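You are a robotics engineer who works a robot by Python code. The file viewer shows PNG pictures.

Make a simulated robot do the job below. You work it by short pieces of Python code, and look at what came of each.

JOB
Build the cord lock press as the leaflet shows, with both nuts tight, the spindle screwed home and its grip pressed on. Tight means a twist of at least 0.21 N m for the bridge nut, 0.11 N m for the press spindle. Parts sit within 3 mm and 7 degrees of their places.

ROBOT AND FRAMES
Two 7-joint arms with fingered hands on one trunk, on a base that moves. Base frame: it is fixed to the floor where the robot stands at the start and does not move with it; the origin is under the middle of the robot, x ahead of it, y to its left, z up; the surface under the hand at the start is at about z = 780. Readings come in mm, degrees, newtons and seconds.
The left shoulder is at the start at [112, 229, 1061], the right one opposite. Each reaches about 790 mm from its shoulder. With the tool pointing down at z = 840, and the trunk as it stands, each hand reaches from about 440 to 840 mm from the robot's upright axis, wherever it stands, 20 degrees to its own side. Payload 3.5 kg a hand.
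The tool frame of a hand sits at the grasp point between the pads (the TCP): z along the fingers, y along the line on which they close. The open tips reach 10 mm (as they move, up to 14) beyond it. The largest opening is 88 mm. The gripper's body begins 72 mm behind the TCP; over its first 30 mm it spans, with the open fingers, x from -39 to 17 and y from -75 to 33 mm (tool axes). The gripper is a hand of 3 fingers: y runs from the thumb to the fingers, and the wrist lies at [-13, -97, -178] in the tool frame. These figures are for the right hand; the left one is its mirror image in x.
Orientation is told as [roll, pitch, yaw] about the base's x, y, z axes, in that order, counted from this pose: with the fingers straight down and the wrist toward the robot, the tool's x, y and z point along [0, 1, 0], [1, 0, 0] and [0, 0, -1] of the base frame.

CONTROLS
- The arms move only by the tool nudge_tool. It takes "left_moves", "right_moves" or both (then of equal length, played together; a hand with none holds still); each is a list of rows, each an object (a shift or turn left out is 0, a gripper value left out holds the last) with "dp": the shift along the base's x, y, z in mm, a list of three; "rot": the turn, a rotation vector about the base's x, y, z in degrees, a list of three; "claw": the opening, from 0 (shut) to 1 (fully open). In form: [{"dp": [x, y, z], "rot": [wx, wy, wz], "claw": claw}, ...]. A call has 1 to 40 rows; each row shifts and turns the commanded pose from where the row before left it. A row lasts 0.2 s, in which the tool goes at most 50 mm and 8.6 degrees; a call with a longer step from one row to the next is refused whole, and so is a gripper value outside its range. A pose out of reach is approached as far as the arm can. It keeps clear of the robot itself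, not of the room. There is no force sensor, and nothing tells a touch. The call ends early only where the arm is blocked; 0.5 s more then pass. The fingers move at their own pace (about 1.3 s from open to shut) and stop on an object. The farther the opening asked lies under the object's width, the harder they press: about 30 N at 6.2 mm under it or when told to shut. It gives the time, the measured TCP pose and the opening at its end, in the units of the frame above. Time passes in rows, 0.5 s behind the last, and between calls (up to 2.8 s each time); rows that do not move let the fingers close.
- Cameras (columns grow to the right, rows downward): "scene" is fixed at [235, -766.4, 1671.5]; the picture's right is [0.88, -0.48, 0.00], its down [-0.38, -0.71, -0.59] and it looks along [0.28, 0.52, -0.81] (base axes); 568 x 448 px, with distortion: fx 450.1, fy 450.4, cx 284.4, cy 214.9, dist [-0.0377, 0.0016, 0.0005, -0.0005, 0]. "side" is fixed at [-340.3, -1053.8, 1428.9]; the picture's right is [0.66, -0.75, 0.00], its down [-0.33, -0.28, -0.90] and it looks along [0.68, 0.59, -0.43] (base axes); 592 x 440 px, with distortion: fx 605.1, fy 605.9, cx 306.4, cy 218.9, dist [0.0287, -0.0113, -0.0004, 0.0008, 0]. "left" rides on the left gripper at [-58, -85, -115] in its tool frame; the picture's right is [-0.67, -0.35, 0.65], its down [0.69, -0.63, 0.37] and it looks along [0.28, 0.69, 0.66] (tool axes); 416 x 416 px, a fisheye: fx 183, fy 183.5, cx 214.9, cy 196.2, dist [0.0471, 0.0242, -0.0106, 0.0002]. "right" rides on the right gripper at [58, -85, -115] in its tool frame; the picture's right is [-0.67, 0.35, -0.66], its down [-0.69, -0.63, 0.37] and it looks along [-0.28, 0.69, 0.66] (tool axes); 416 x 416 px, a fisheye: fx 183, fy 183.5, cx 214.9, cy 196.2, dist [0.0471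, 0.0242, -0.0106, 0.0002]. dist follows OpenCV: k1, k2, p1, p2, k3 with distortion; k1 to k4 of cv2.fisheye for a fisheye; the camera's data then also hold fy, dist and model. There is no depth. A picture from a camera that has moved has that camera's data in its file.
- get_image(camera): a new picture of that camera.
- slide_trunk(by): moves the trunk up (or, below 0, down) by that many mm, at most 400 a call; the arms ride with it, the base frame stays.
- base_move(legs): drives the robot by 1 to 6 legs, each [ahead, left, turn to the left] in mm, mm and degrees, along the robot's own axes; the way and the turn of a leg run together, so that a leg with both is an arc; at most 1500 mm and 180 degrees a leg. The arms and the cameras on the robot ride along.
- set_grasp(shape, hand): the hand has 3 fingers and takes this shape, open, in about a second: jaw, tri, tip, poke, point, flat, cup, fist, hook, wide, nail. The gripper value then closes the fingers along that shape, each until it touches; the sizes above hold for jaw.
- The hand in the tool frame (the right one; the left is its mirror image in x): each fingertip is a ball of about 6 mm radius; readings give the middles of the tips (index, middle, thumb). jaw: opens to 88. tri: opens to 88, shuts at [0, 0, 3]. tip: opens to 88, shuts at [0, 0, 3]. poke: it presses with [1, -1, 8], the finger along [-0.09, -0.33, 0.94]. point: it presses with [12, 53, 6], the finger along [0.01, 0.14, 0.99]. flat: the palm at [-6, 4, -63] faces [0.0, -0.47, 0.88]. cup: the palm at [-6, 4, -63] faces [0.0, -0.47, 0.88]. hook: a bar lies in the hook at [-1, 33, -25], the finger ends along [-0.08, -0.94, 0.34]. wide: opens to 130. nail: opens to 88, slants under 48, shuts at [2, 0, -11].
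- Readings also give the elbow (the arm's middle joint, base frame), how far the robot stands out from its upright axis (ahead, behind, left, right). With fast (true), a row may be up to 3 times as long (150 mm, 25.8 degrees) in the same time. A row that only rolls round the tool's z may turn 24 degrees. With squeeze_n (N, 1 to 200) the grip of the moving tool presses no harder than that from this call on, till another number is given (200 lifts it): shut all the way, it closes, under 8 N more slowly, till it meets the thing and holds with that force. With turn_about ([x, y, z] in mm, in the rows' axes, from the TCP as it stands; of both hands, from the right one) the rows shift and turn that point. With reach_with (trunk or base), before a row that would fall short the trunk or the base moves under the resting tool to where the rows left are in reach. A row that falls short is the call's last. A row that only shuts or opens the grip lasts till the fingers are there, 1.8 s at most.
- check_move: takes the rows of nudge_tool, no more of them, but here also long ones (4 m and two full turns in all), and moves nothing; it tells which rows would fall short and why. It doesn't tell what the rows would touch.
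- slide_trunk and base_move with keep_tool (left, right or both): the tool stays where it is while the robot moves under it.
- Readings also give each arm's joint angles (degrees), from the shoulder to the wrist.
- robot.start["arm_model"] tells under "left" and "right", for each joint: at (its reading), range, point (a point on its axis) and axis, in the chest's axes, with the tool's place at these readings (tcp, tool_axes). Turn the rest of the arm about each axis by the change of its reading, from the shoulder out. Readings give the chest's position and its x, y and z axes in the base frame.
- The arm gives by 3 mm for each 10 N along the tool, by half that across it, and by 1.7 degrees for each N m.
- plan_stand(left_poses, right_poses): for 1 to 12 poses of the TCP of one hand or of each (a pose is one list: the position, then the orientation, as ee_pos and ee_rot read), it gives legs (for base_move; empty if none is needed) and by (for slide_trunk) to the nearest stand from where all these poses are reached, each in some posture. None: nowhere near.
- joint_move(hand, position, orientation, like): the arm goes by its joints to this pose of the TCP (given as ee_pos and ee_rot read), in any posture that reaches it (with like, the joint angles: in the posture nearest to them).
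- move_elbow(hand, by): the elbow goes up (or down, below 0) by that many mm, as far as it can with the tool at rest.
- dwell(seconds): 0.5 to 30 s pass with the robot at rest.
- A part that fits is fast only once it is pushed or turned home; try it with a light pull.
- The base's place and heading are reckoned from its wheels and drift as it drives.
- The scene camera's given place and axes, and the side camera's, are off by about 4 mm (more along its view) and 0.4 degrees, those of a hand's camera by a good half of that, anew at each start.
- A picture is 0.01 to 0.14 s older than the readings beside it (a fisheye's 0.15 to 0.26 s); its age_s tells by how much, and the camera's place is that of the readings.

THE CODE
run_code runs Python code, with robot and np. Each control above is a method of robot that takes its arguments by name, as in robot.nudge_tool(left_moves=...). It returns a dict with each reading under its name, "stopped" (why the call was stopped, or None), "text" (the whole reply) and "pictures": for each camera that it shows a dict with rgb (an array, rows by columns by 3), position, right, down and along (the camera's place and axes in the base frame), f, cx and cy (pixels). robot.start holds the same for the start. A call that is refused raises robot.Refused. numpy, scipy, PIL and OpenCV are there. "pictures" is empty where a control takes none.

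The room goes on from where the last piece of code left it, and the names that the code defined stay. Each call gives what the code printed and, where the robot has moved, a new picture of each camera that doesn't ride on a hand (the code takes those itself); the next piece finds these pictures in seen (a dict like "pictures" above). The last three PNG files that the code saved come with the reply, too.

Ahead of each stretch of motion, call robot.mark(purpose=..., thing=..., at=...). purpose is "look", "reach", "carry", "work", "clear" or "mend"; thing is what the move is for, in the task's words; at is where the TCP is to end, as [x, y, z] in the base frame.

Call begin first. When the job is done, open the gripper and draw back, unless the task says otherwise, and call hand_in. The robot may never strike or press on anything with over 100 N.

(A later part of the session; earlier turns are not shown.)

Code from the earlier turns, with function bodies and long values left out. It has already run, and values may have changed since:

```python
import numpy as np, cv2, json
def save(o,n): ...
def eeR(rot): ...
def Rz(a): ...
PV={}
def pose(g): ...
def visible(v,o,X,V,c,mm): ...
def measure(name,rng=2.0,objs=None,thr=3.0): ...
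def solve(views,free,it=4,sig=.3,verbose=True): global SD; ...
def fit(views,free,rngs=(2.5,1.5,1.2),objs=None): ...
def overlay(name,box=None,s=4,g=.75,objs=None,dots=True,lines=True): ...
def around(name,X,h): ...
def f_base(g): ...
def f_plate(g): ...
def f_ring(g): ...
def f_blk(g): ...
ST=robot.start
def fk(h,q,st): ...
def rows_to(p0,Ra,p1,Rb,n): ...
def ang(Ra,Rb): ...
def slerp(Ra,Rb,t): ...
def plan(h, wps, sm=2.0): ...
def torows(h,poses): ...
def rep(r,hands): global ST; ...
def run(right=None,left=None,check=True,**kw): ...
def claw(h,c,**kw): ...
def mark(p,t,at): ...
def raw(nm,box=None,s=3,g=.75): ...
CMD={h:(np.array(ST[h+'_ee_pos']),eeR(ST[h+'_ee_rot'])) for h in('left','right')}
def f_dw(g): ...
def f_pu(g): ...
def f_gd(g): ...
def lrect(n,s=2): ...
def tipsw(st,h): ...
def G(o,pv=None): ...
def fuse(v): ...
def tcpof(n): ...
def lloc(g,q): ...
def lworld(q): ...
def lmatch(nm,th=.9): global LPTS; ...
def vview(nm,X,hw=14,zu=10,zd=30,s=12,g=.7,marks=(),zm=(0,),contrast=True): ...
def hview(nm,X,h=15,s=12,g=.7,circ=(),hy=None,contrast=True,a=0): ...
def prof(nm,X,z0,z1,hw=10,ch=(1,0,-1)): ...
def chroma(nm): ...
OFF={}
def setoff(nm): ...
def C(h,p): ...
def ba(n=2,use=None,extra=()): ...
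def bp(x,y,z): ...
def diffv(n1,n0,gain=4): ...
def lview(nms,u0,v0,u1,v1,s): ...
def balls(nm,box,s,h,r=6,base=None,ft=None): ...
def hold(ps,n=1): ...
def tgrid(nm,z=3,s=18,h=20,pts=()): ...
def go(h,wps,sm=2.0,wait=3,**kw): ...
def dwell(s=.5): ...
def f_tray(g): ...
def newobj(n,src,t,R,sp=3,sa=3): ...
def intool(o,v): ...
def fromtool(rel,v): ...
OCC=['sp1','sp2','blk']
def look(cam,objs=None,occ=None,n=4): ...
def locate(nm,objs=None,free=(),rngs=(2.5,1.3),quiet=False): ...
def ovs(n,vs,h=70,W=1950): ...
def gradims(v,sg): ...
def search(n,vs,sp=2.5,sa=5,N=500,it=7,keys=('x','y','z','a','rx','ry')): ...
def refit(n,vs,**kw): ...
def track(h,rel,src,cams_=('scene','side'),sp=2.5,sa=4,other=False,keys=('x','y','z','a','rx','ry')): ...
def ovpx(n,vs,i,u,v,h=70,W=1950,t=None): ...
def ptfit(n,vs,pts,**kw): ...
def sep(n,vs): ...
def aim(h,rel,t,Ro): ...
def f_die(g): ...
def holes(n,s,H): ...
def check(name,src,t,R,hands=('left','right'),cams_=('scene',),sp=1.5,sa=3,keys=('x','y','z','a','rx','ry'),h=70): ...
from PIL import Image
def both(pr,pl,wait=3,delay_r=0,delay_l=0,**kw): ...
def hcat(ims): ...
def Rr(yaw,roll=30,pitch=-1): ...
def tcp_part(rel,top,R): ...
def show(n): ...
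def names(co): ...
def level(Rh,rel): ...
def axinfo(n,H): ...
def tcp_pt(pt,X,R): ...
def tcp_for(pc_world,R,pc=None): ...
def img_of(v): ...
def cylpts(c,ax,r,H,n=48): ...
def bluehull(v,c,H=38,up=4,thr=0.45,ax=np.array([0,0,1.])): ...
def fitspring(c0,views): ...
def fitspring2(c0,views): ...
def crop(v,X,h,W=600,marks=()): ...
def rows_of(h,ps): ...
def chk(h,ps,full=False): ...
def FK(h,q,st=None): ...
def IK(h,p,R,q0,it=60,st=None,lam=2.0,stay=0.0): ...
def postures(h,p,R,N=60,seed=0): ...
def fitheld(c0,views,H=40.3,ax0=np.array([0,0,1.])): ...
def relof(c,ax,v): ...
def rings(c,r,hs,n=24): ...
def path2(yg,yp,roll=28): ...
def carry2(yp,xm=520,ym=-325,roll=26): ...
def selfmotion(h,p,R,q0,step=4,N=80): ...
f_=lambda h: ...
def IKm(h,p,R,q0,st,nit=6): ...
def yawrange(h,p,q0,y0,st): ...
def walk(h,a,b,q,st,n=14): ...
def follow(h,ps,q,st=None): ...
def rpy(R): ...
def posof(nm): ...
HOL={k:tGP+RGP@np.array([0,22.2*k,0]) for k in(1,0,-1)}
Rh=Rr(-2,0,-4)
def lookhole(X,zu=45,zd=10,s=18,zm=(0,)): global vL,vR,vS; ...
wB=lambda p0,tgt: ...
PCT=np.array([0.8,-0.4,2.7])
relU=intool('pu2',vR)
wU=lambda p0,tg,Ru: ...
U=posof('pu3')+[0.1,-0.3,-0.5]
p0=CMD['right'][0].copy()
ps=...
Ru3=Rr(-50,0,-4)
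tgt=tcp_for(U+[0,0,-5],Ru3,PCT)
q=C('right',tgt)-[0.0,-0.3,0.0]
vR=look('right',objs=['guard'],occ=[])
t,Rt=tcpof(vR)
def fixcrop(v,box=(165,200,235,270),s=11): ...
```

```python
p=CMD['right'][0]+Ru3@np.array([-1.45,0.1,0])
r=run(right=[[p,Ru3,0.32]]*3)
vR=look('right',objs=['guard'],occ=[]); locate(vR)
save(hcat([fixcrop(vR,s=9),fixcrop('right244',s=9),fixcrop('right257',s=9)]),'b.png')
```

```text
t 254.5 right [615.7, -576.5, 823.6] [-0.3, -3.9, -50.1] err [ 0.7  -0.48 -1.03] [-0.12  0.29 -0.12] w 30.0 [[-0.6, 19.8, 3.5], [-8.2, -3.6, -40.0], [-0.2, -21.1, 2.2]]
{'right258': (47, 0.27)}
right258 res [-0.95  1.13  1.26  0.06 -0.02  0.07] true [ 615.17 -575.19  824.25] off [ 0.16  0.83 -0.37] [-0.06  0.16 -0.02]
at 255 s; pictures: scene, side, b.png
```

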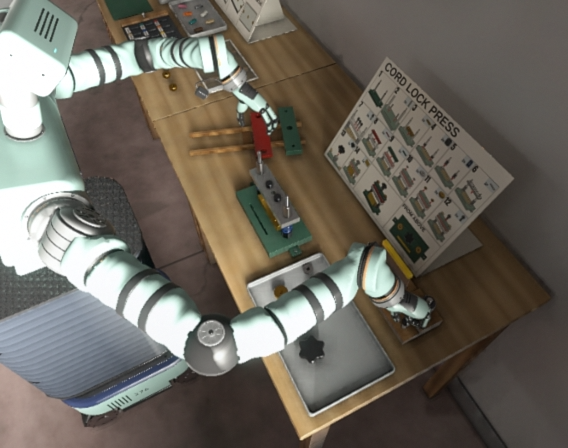

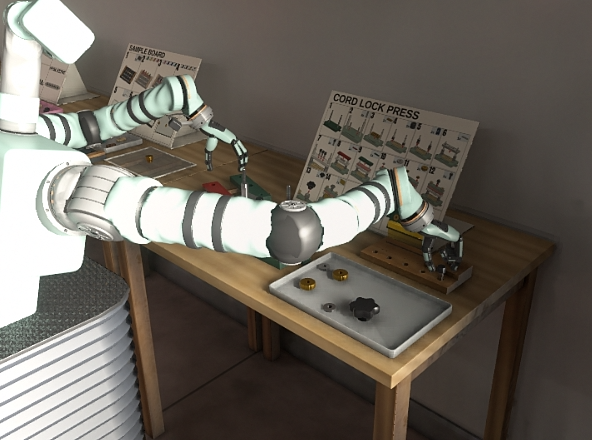

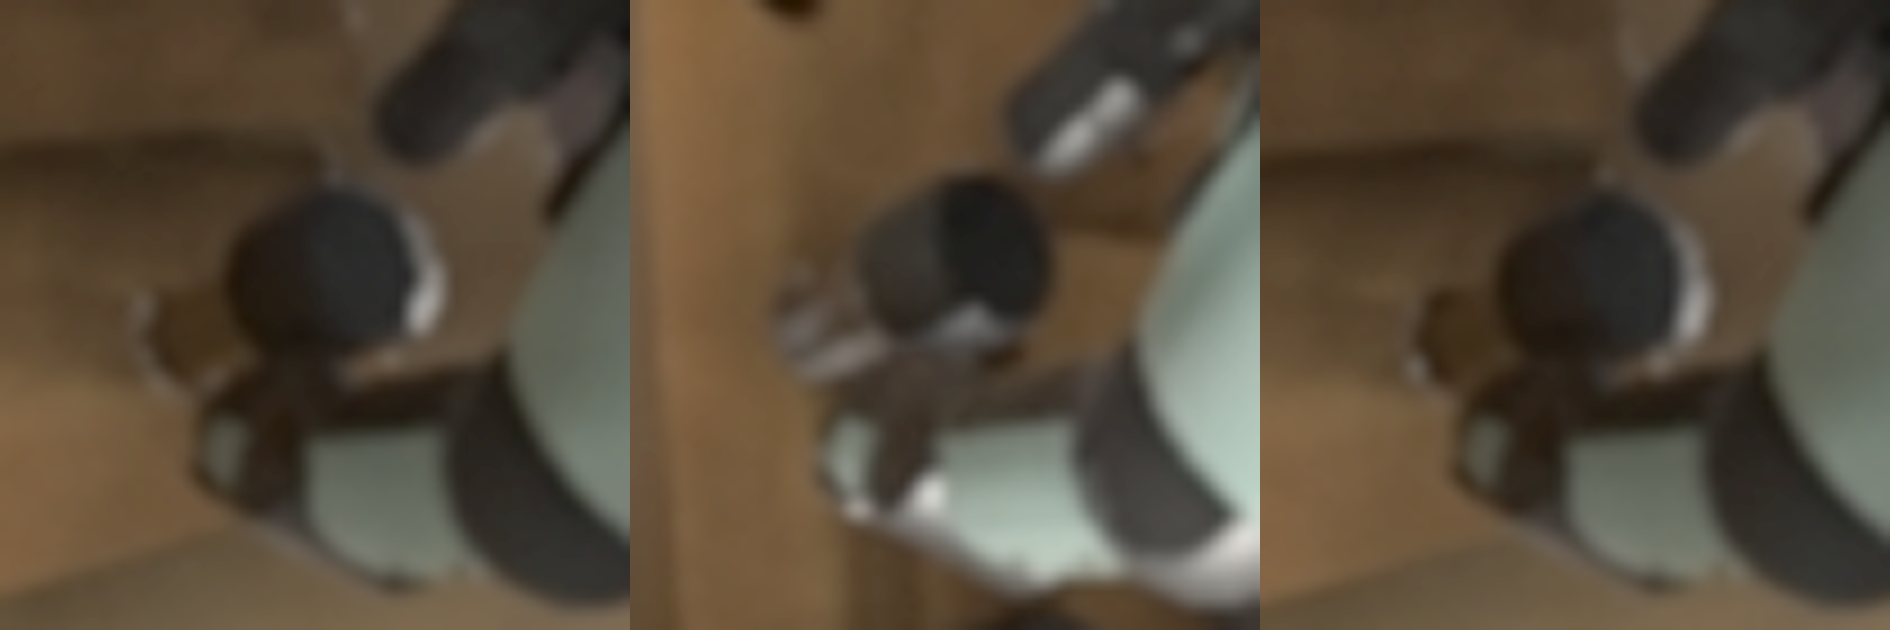

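```python
r=run(right=[[p,Ru3,0.06]]*3,squeeze_n=7)
OCC.remove('pu3')
vR=look('right',objs=['guard'],occ=[]); locate(vR)
relU=(np.array([0.7,0.0,-2.9]),relU[1])
tips=np.array(ST['right_fingertips']); d=tips[0][1]-tips[2][1]; 
save(hcat([fixcrop(vR,s=9),fixcrop('right245',s=9),fixcrop('right217',s=9)]),'b.png')
assert 22<d<27
OFF['right']=(np.array([0.0,0.3,0.0]),OFF['right'][1])
tg=tcp_part(relU,HOL[0]+[0,0,40+5],Rh)
mark('carry','third punch into the grey plate',tcp_part(relU,HOL[0]+[0,0,12],Rh))
p0=CMD['right'][0].copy()
r=go('right',[(p0+[0,0,20],Ru3,5),(p0+[-4,6,62],Ru3,18),(np.array([566,-300,970.]),Rr(-10,0,-4),34),(np.array([538,-203,966.]),Rh,26),(C('right',tg+[0,0,18]),Rh,16),(C('right',tg),Rh,7)])
print(ST['right_joint angles'])
lookhole(HOL[0],zu=50,zd=8,s=18,zm=(0,45))
```

```text
t 255.7 right [615.3, -576.5, 824.0] [-0.3, -3.9, -50.1] err [ 0.3  -0.48 -0.63] [-0.12  0.29 -0.12] w 16.1 [[0.4, 12.7, 3.5], [-7.7, -2.9, -45.1], [0.0, -12.9, 2.3]]
{'right259': (47, 0.22)}
right259 res [-0.75  1.28  1.04  0.05 -0.01  0.06] true [ 614.91 -575.03  824.43] off [-0.09  0.99 -0.2 ] [-0.06  0.16 -0.03]
t 261.8 right [516.4, -193.9, 920.4] [-0.1, -4.1, -1.8] err [ 0.53  0.03 -0.49] [-0.1  -0.1   0.19] w 15.8 [[0.4, 12.7, 3.5], [-6.8, -1.9, -48.6], [0.2, -12.4, 1.7]]
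[80.1, 74.2, -46.7, 131.8, 92.7, -108.3, 110.0]
true [ 516.51 -194.21  919.81] off [ 0.64 -0.28 -1.07] [-0.05 -0.01  0.08]
true [563.9   -8.36 905.73] off [-0.1   1.64  2.73] [ 0.09 -0.12  0.19]
[ 516.51 -194.21  919.81]
at 262 s; pictures: scene, side, b.png, a.png
```

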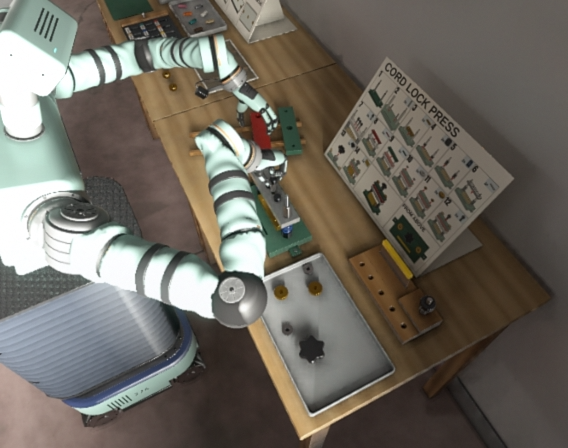

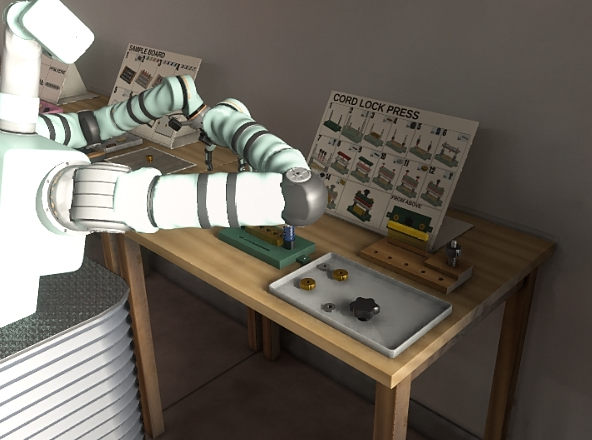

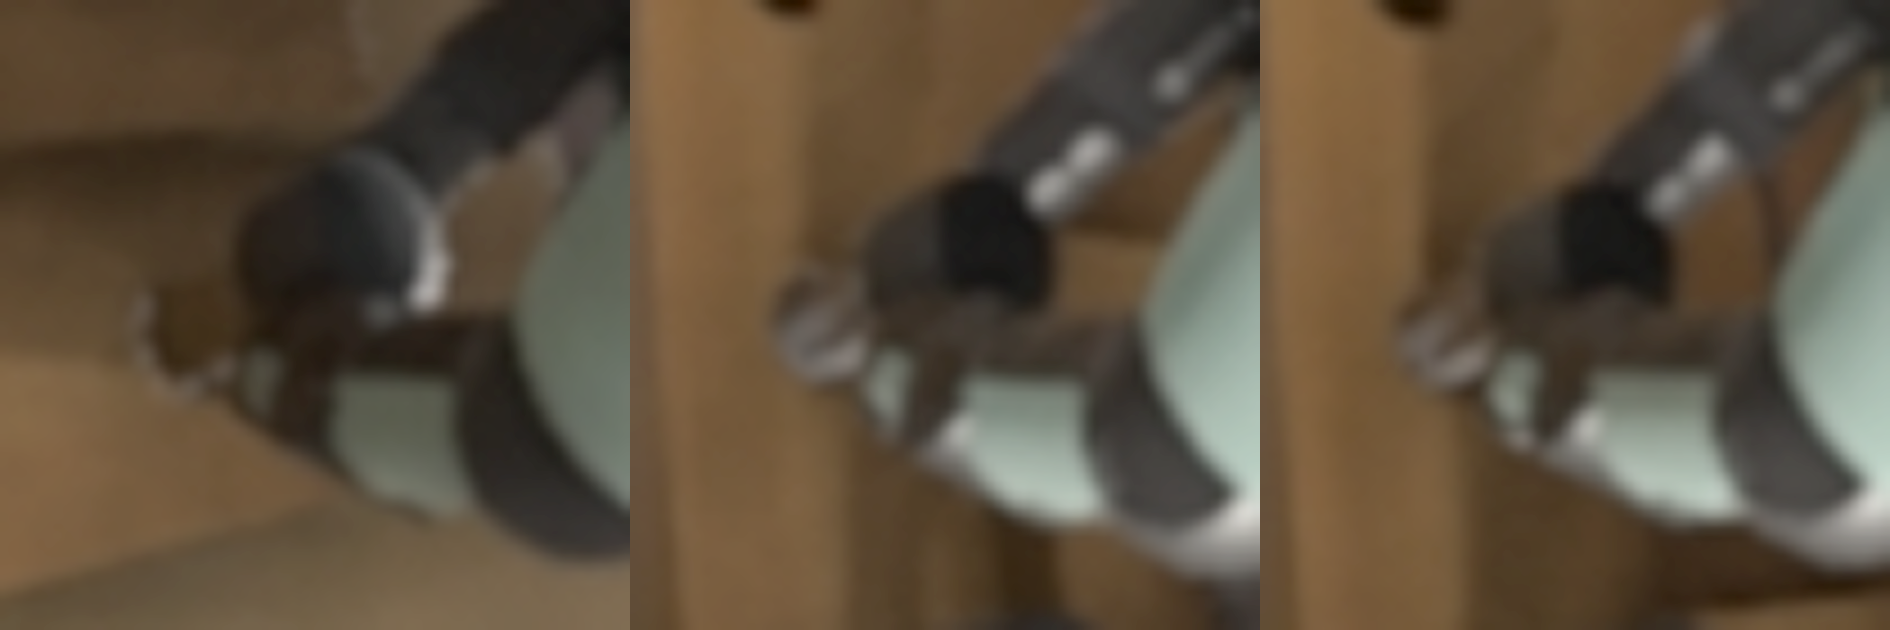

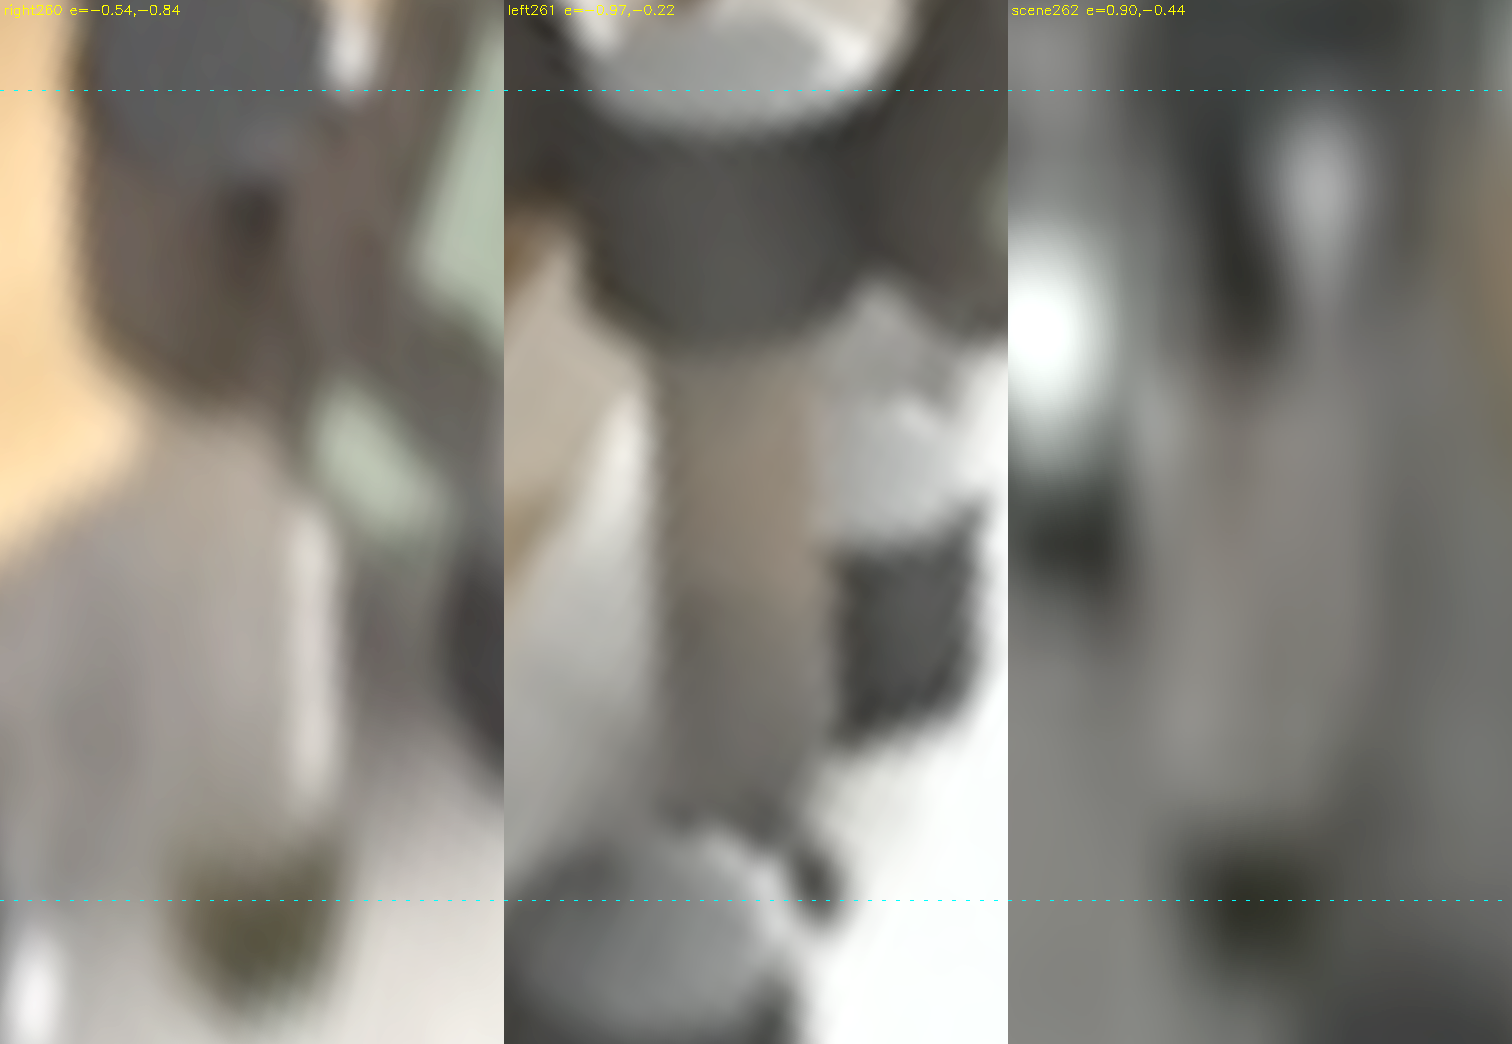

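```python
p0=CMD['right'][0].copy()
seq=[[0,0,-2.0],[0,0,-4.0],[-0.02,-0.02,-5.4],[-0.05,-0.05,-6.2],[-0.15,-0.15,-6.8],[-0.25,-0.25,-7.3],[-0.35,-0.3,-7.9],[-0.4,-0.35,-8.9]]
r=run(right=hold([[p0+s_,Rh,None] for s_ in seq],3))
lookhole(HOL[0],zu=45,zd=10,zm=(0,40))
```

```text
t 264.1 right [515.5, -194.8, 910.5] [-0.1, -4.1, -1.8] err [ 0.03 -0.52 -1.49] [-0.1  -0.1   0.19] w 15.0 [[0.4, 12.7, 3.5], [-6.8, -1.9, -48.6], [0.2, -12.4, 1.7]]
true [ 515.88 -194.51  911.04] off [ 0.41 -0.23 -0.95] [-0.03 -0.    0.1 ]
true [563.88  -8.36 905.79] off [-0.12  1.64  2.79] [ 0.09 -0.11  0.19]
[ 515.88 -194.51  911.04]
at 264 s; pictures: scene, side, a.png
```

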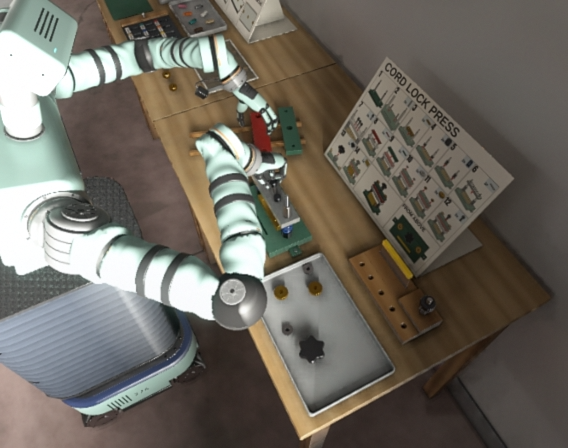

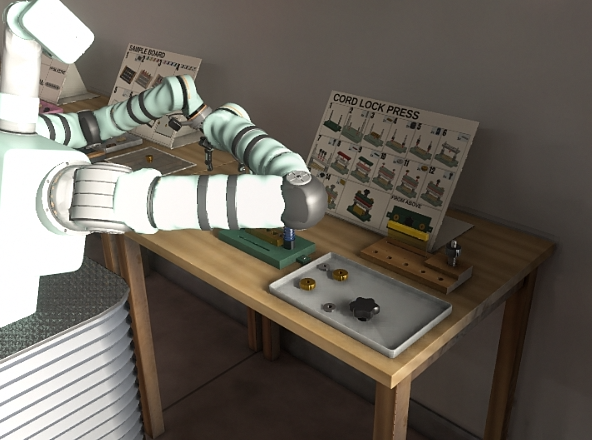

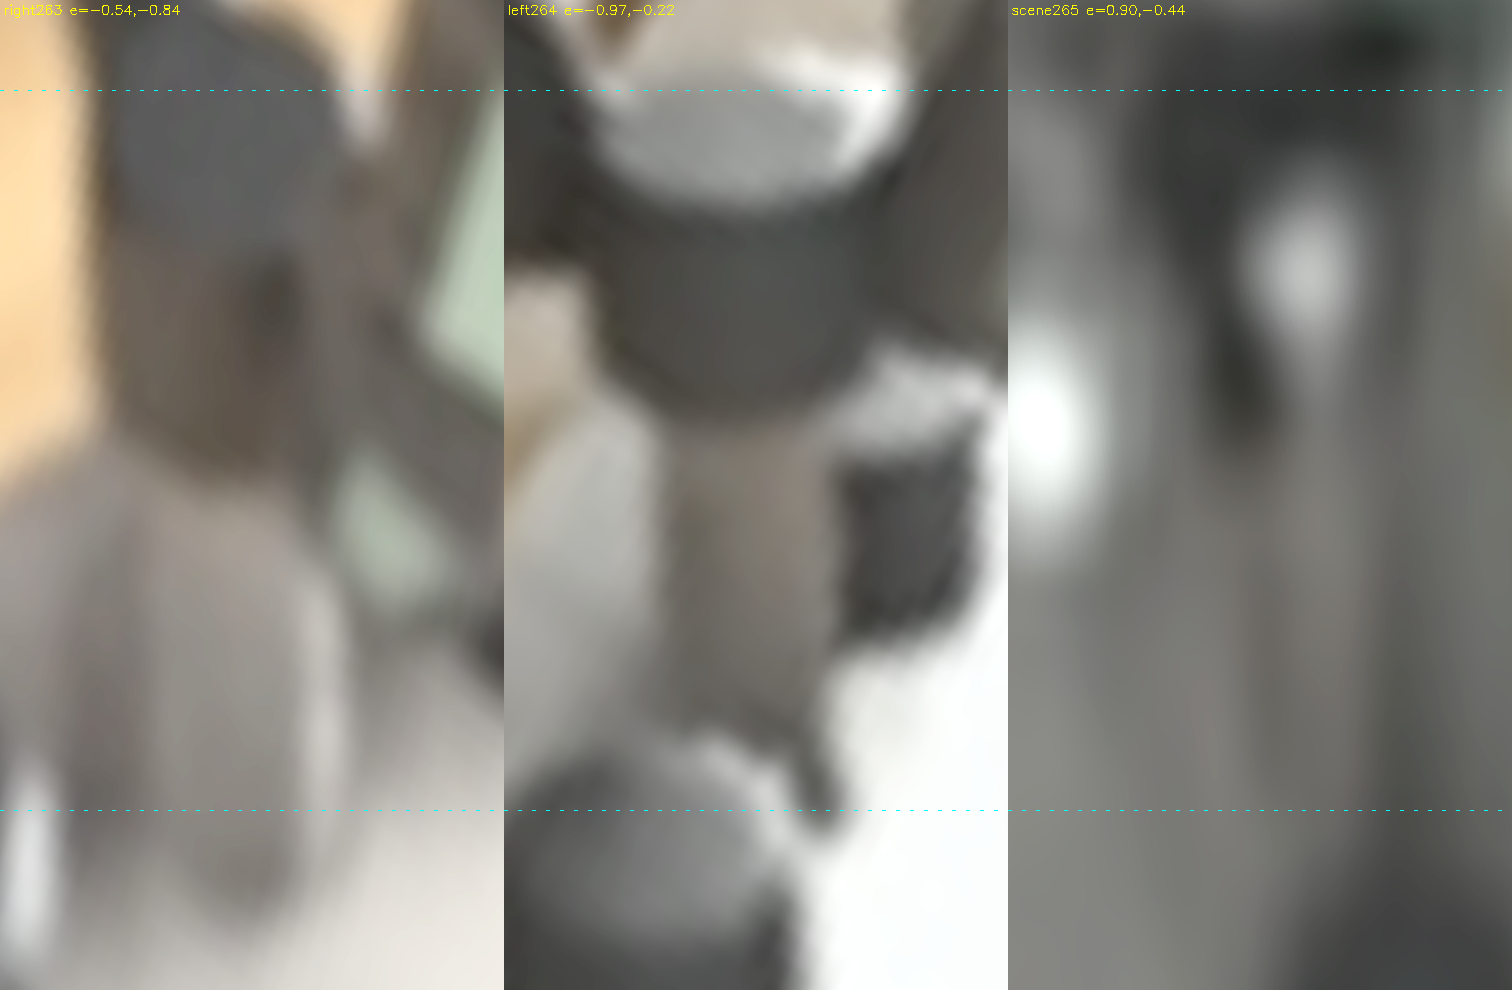

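```python
p0=CMD['right'][0].copy(); q=p0+[-0.3,-0.2,-22]
ps=plan('right',[(q,Rh,4.5)],sm=0.7)
ps=hold(ps,1); ps+=[[q,Rh,0.30]]*2
r=run(right=ps)
lookhole(HOL[0],zu=30,zd=12,zm=(0,12))
PV['pu3.x'],PV['pu3.y'],PV['pu3.z']=HOL[0]+[0,0,12]; OCC.append('pu3')
tRd,RRd=pose(G('red')); RLg=Rz(G('red')['a'])@eeR([0,0,0]); PCL=np.array([-0.6,0,2.9])
tgL=tRd+[0,0,-4.3]-RLg@PCL; print(tgL)
RW=Rr(40,0,-1); PW=np.array([522,-420,900.])
pr=plan('right',[(q+[0,0,22],Rh,12,0.3),(np.array([522,-200,964.]),Rh,28,0.3),(np.array([530,-300,972.]),Rr(12,0,-3),34,0.3),(PW,RW,26,0.3)])
pl=plan('left',[(C('left',tgL+[-6,-8,50]),RLg,14,0.68),(C('left',tgL+[0,0,22]),RLg,9,0.68)])
print(chk('right',pr)); print(chk('left',pl))
```

```text
t 267.2 right [514.3, -193.3, 889.9] [-0.1, -4.1, -1.8] err [-0.87  1.18 -0.09] [-0.1  -0.1   0.19] w 27.8 [[0.7, 18.9, 2.5], [-7.1, -2.8, -42.2], [-0.1, -20.0, 2.1]]
true [ 515.56 -194.18  889.61] off [ 0.39  0.3  -0.38] [-0.06 -0.06  0.09]
true [563.83  -8.32 905.68] off [-0.17  1.68  2.68] [ 0.09 -0.13  0.19]
[ 515.56 -194.18  889.61]
[610.93  67.65 802.72]
every row is in reach
every row is in reach
at 267 s; pictures: scene, side, a.png
```

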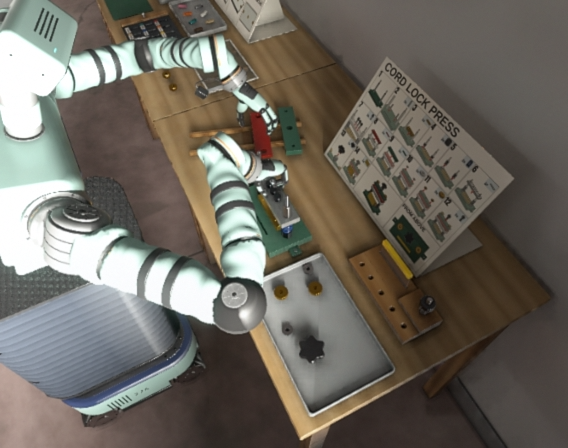

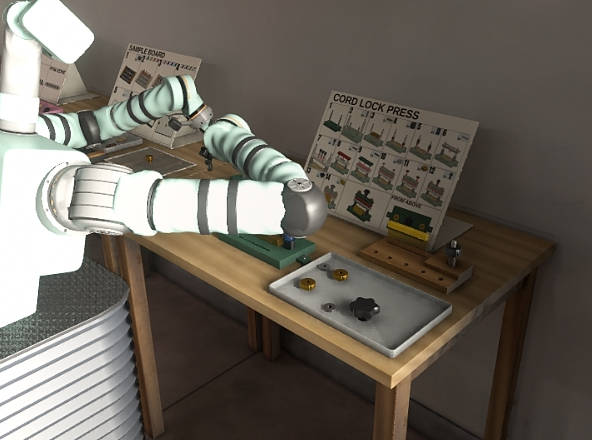

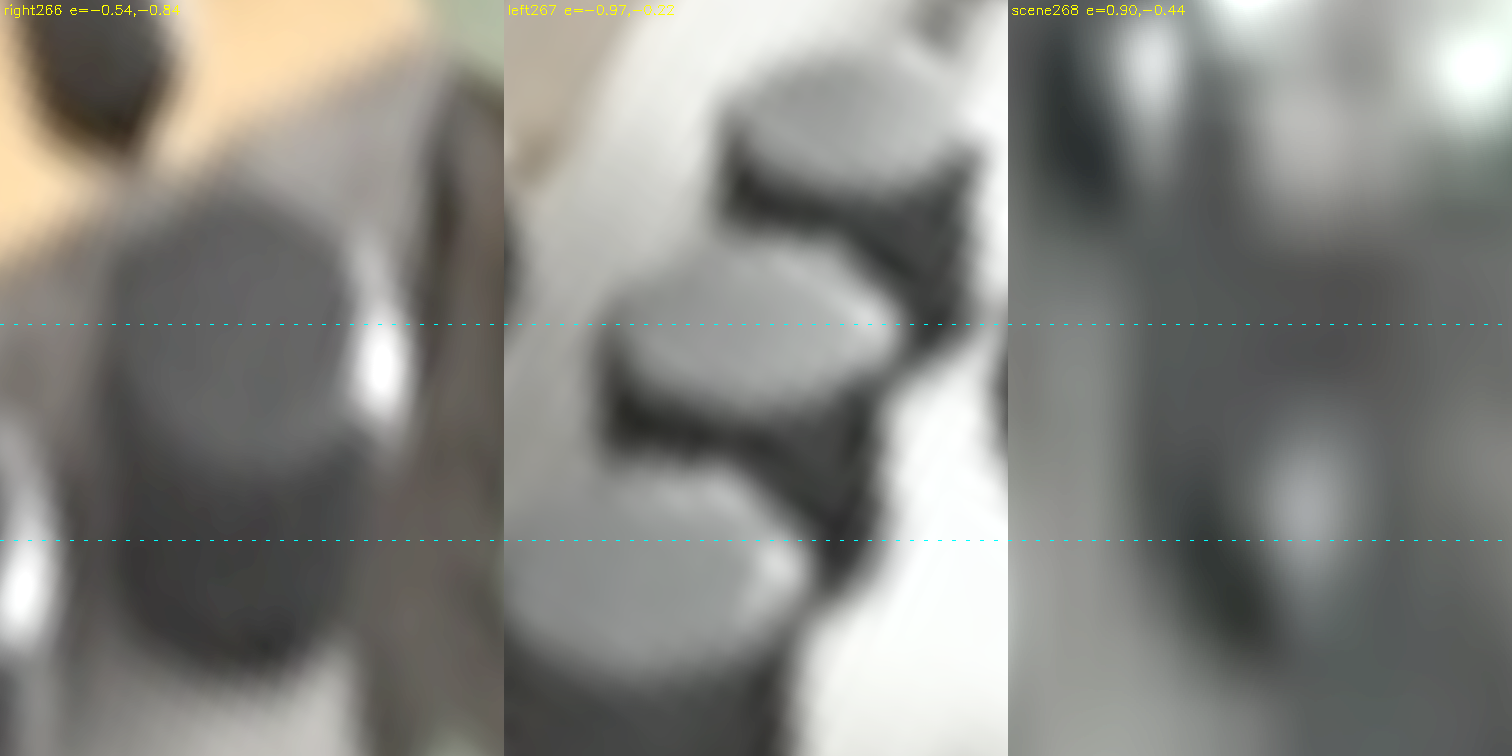

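```python
mark('reach','red plate',tgL)
r=both(pr,pl)
vL=look('left'); locate(vL,free=['red.x','red.y','red.a']); show('red'); print('want',tgL+[0,0,22])
vR=look('right'); locate(vR); print(ST['right_joint angles'])
save(overlay(vL,s=4),'a.png'); save(overlay(vR,s=4),'b.png')
```

```text
t 271.1 right [522.8, -419.4, 897.7] [0.1, -0.8, 40.1] err [ 0.8  0.6 -2.3] [-0.05  0.22  0.1 ] w 28.1 [[0.7, 18.9, 2.5], [-7.1, -2.6, -39.7], [-0.1, -20.0, 2.1]]
t 271.1 left [609.8, 66.1, 823.7] [-0.1, 0.1, -20.6] err [-1.3   0.13  1.66] [-0.06  0.13  0.03] w 61.1 [[-5.3, 36.0, 3.6], [8.6, 36.4, 4.2], [0.3, -36.6, 2.9]]
{'left269': (178, 0.16)}
left269 res [ 0.25  0.43  0.97 -0.02 -0.02  0.02] true [609.63  66.87 824.93] off [-1.47  0.9   2.89] [-0.    0.09  0.03]
red {'x': 610.7, 'y': 67.4, 'z': 804.12, 'a': -20.61}
want [610.93  67.65 824.72]
{'right270': (569, 0.25)}
right270 res [ 0.11  0.24 -0.27  0.02 -0.2  -0.14] true [ 523.61 -419.38  897.15] off [ 1.61  0.62 -2.85] [ 0.07 -0.   -0.03]
[31.6, 100.6, -15.0, 97.0, 137.0, -64.2, -15.9]
at 271 s; pictures: scene, side, a.png, b.png
```

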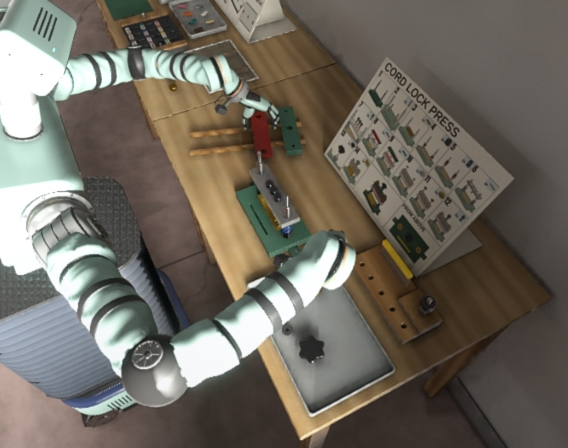

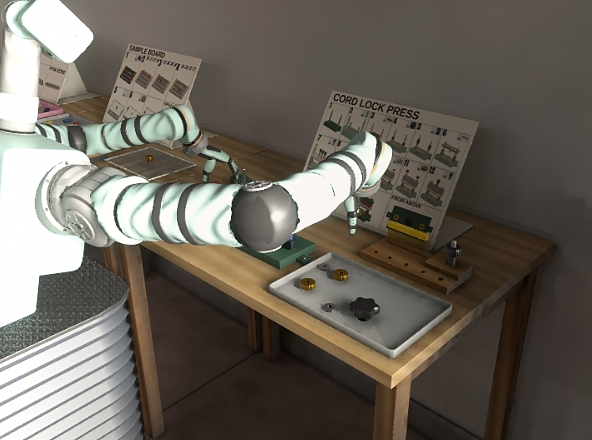

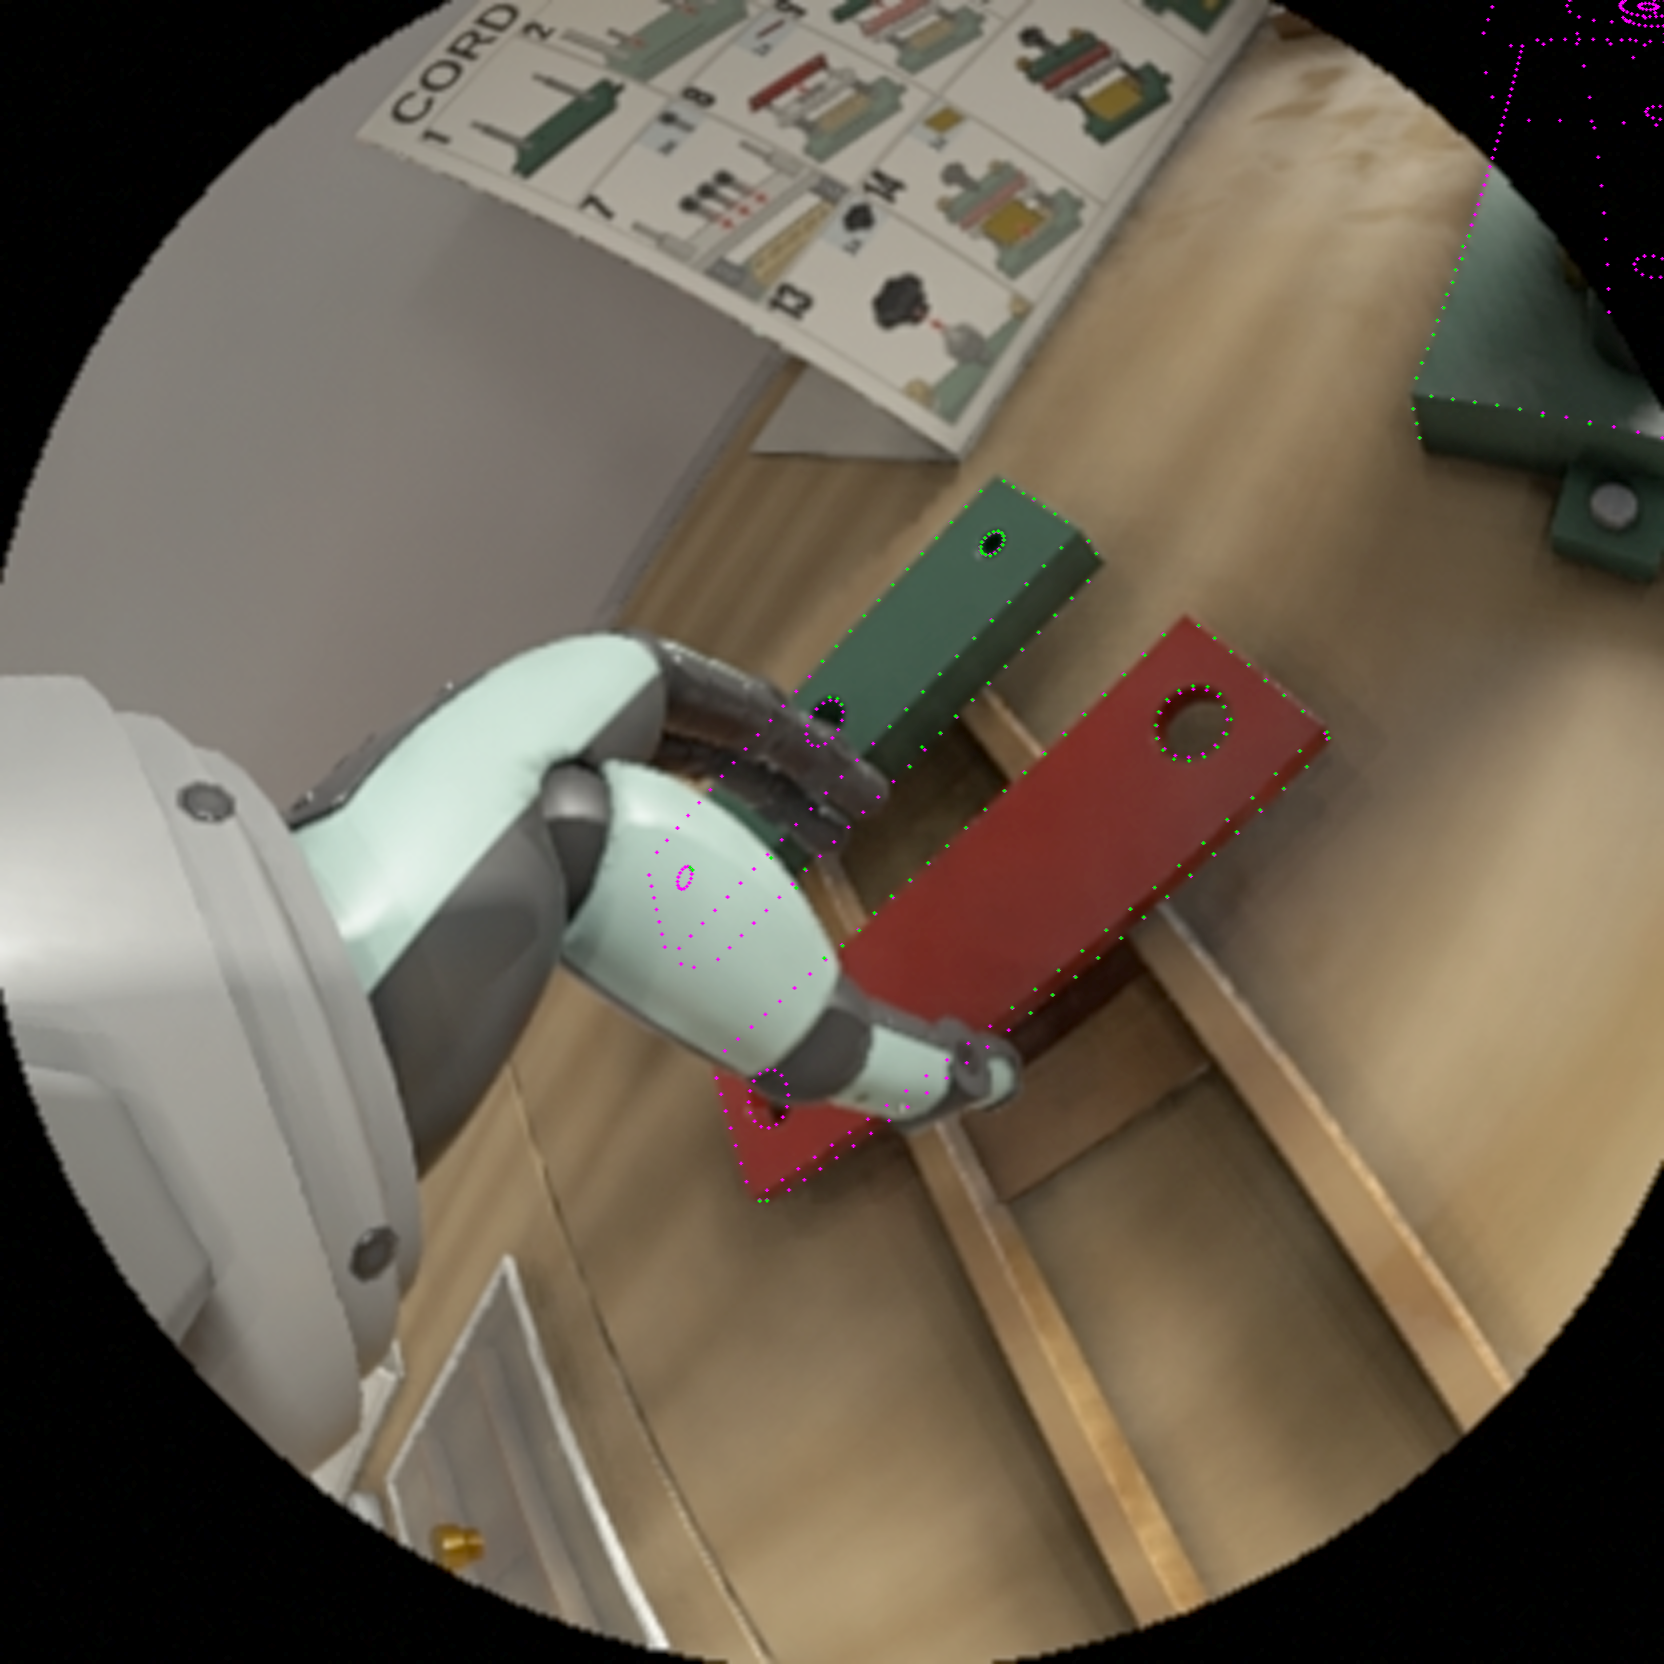

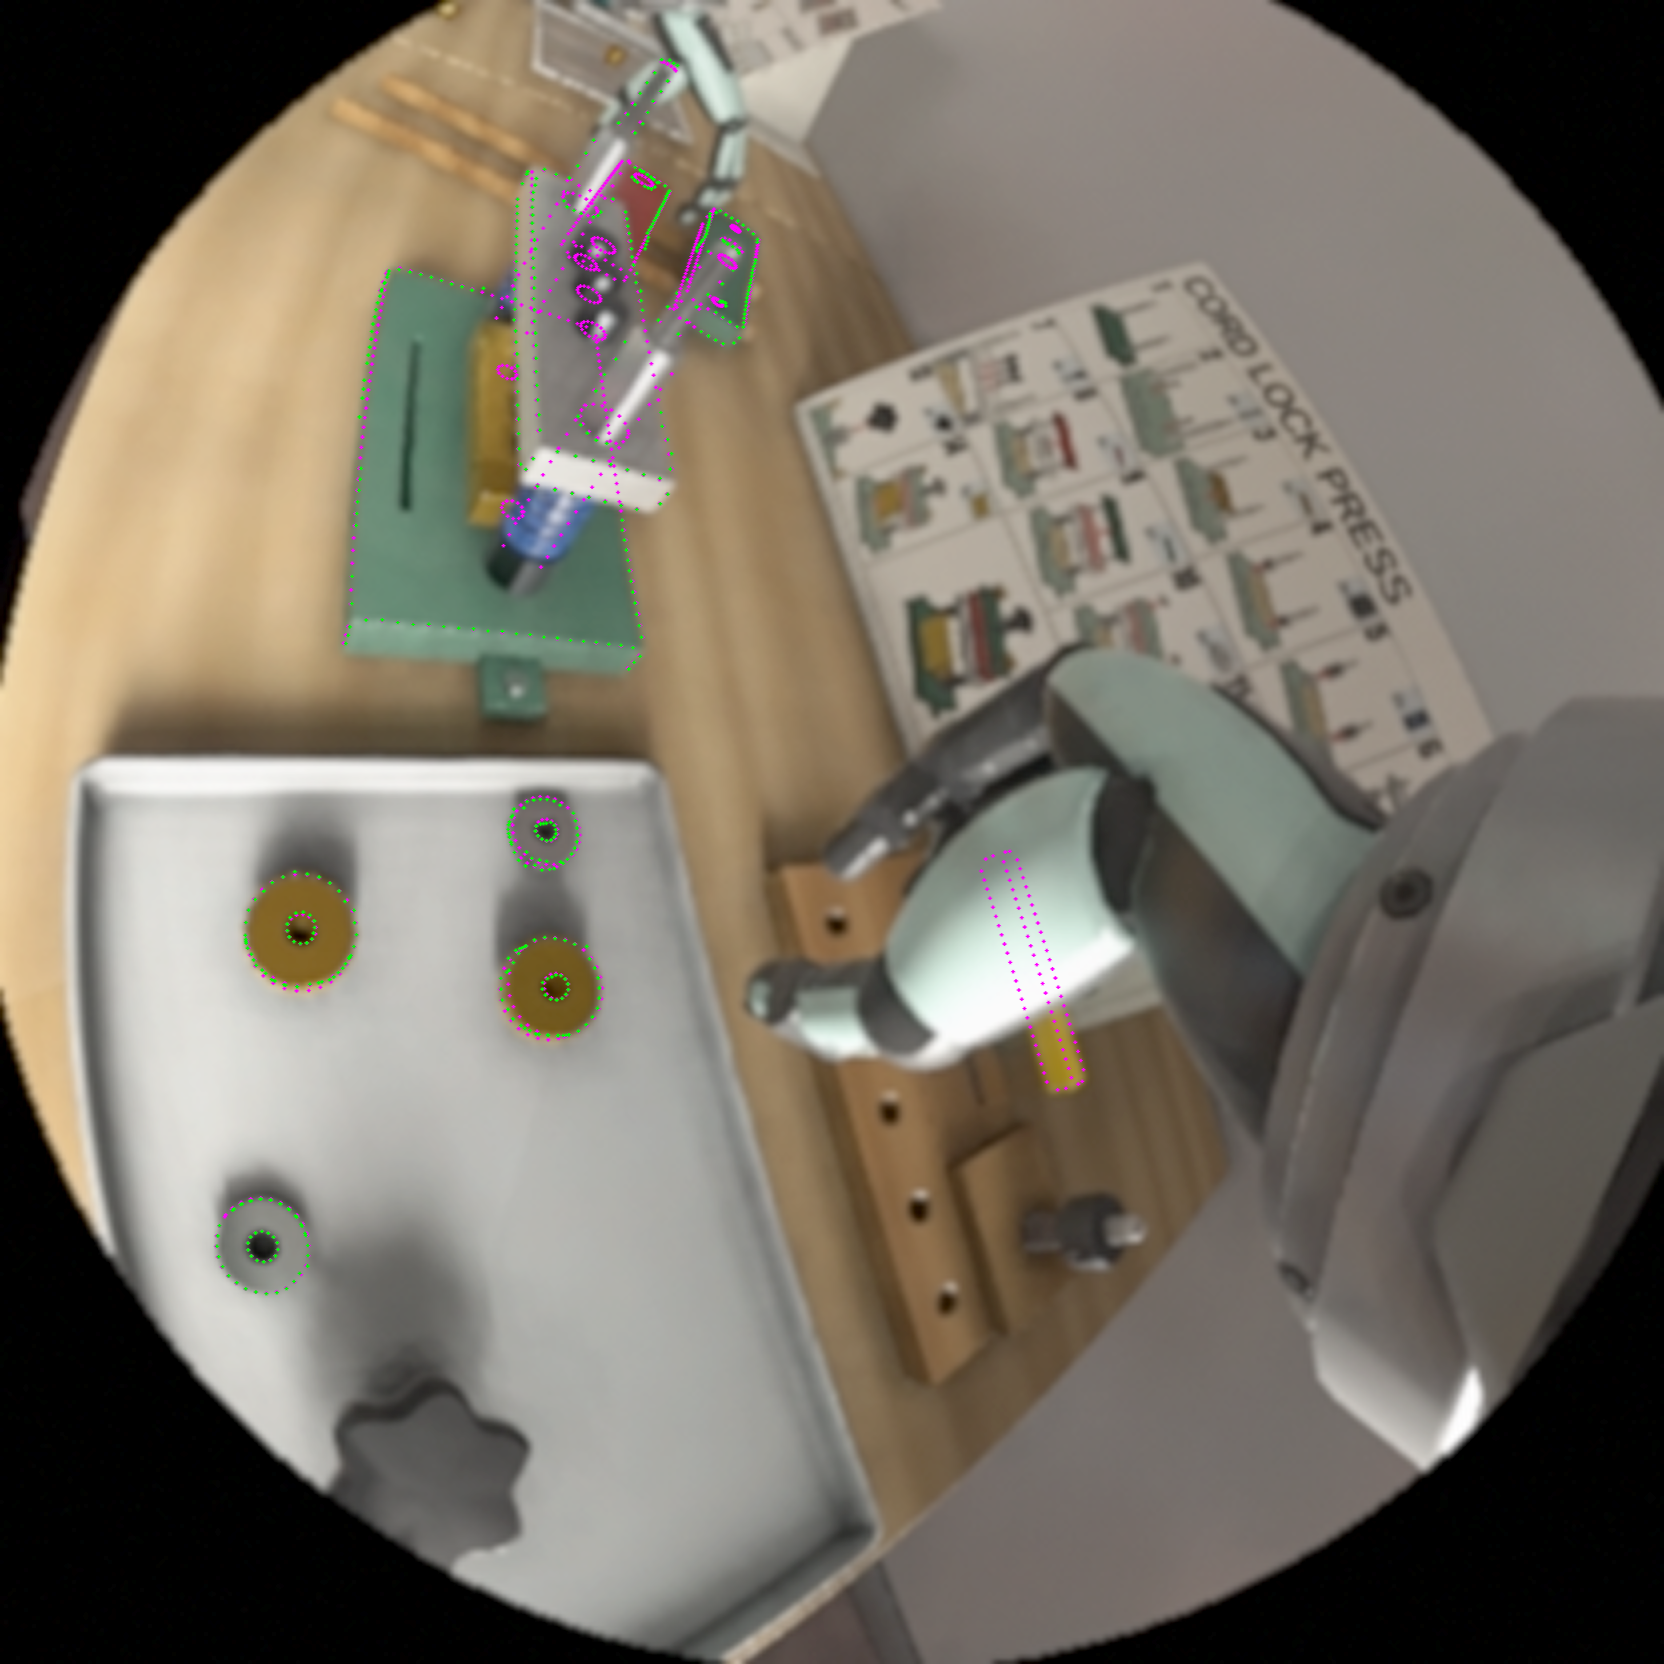

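```python
vs=['left212','left269','left190']
a_=G('red')['a']
rows=[]
for z in(796,790,785):
    X=tRd+RRd@np.array([-35,0,0]); X[2]=z
    rows.append(np.array(hcat([hview(v,X,h=55,hy=55,s=5,a=a_) for v in vs])))
save(Image.fromarray(np.vstack(rows)),'a.png')
```

```text
at 271 s; pictures: a.png
```

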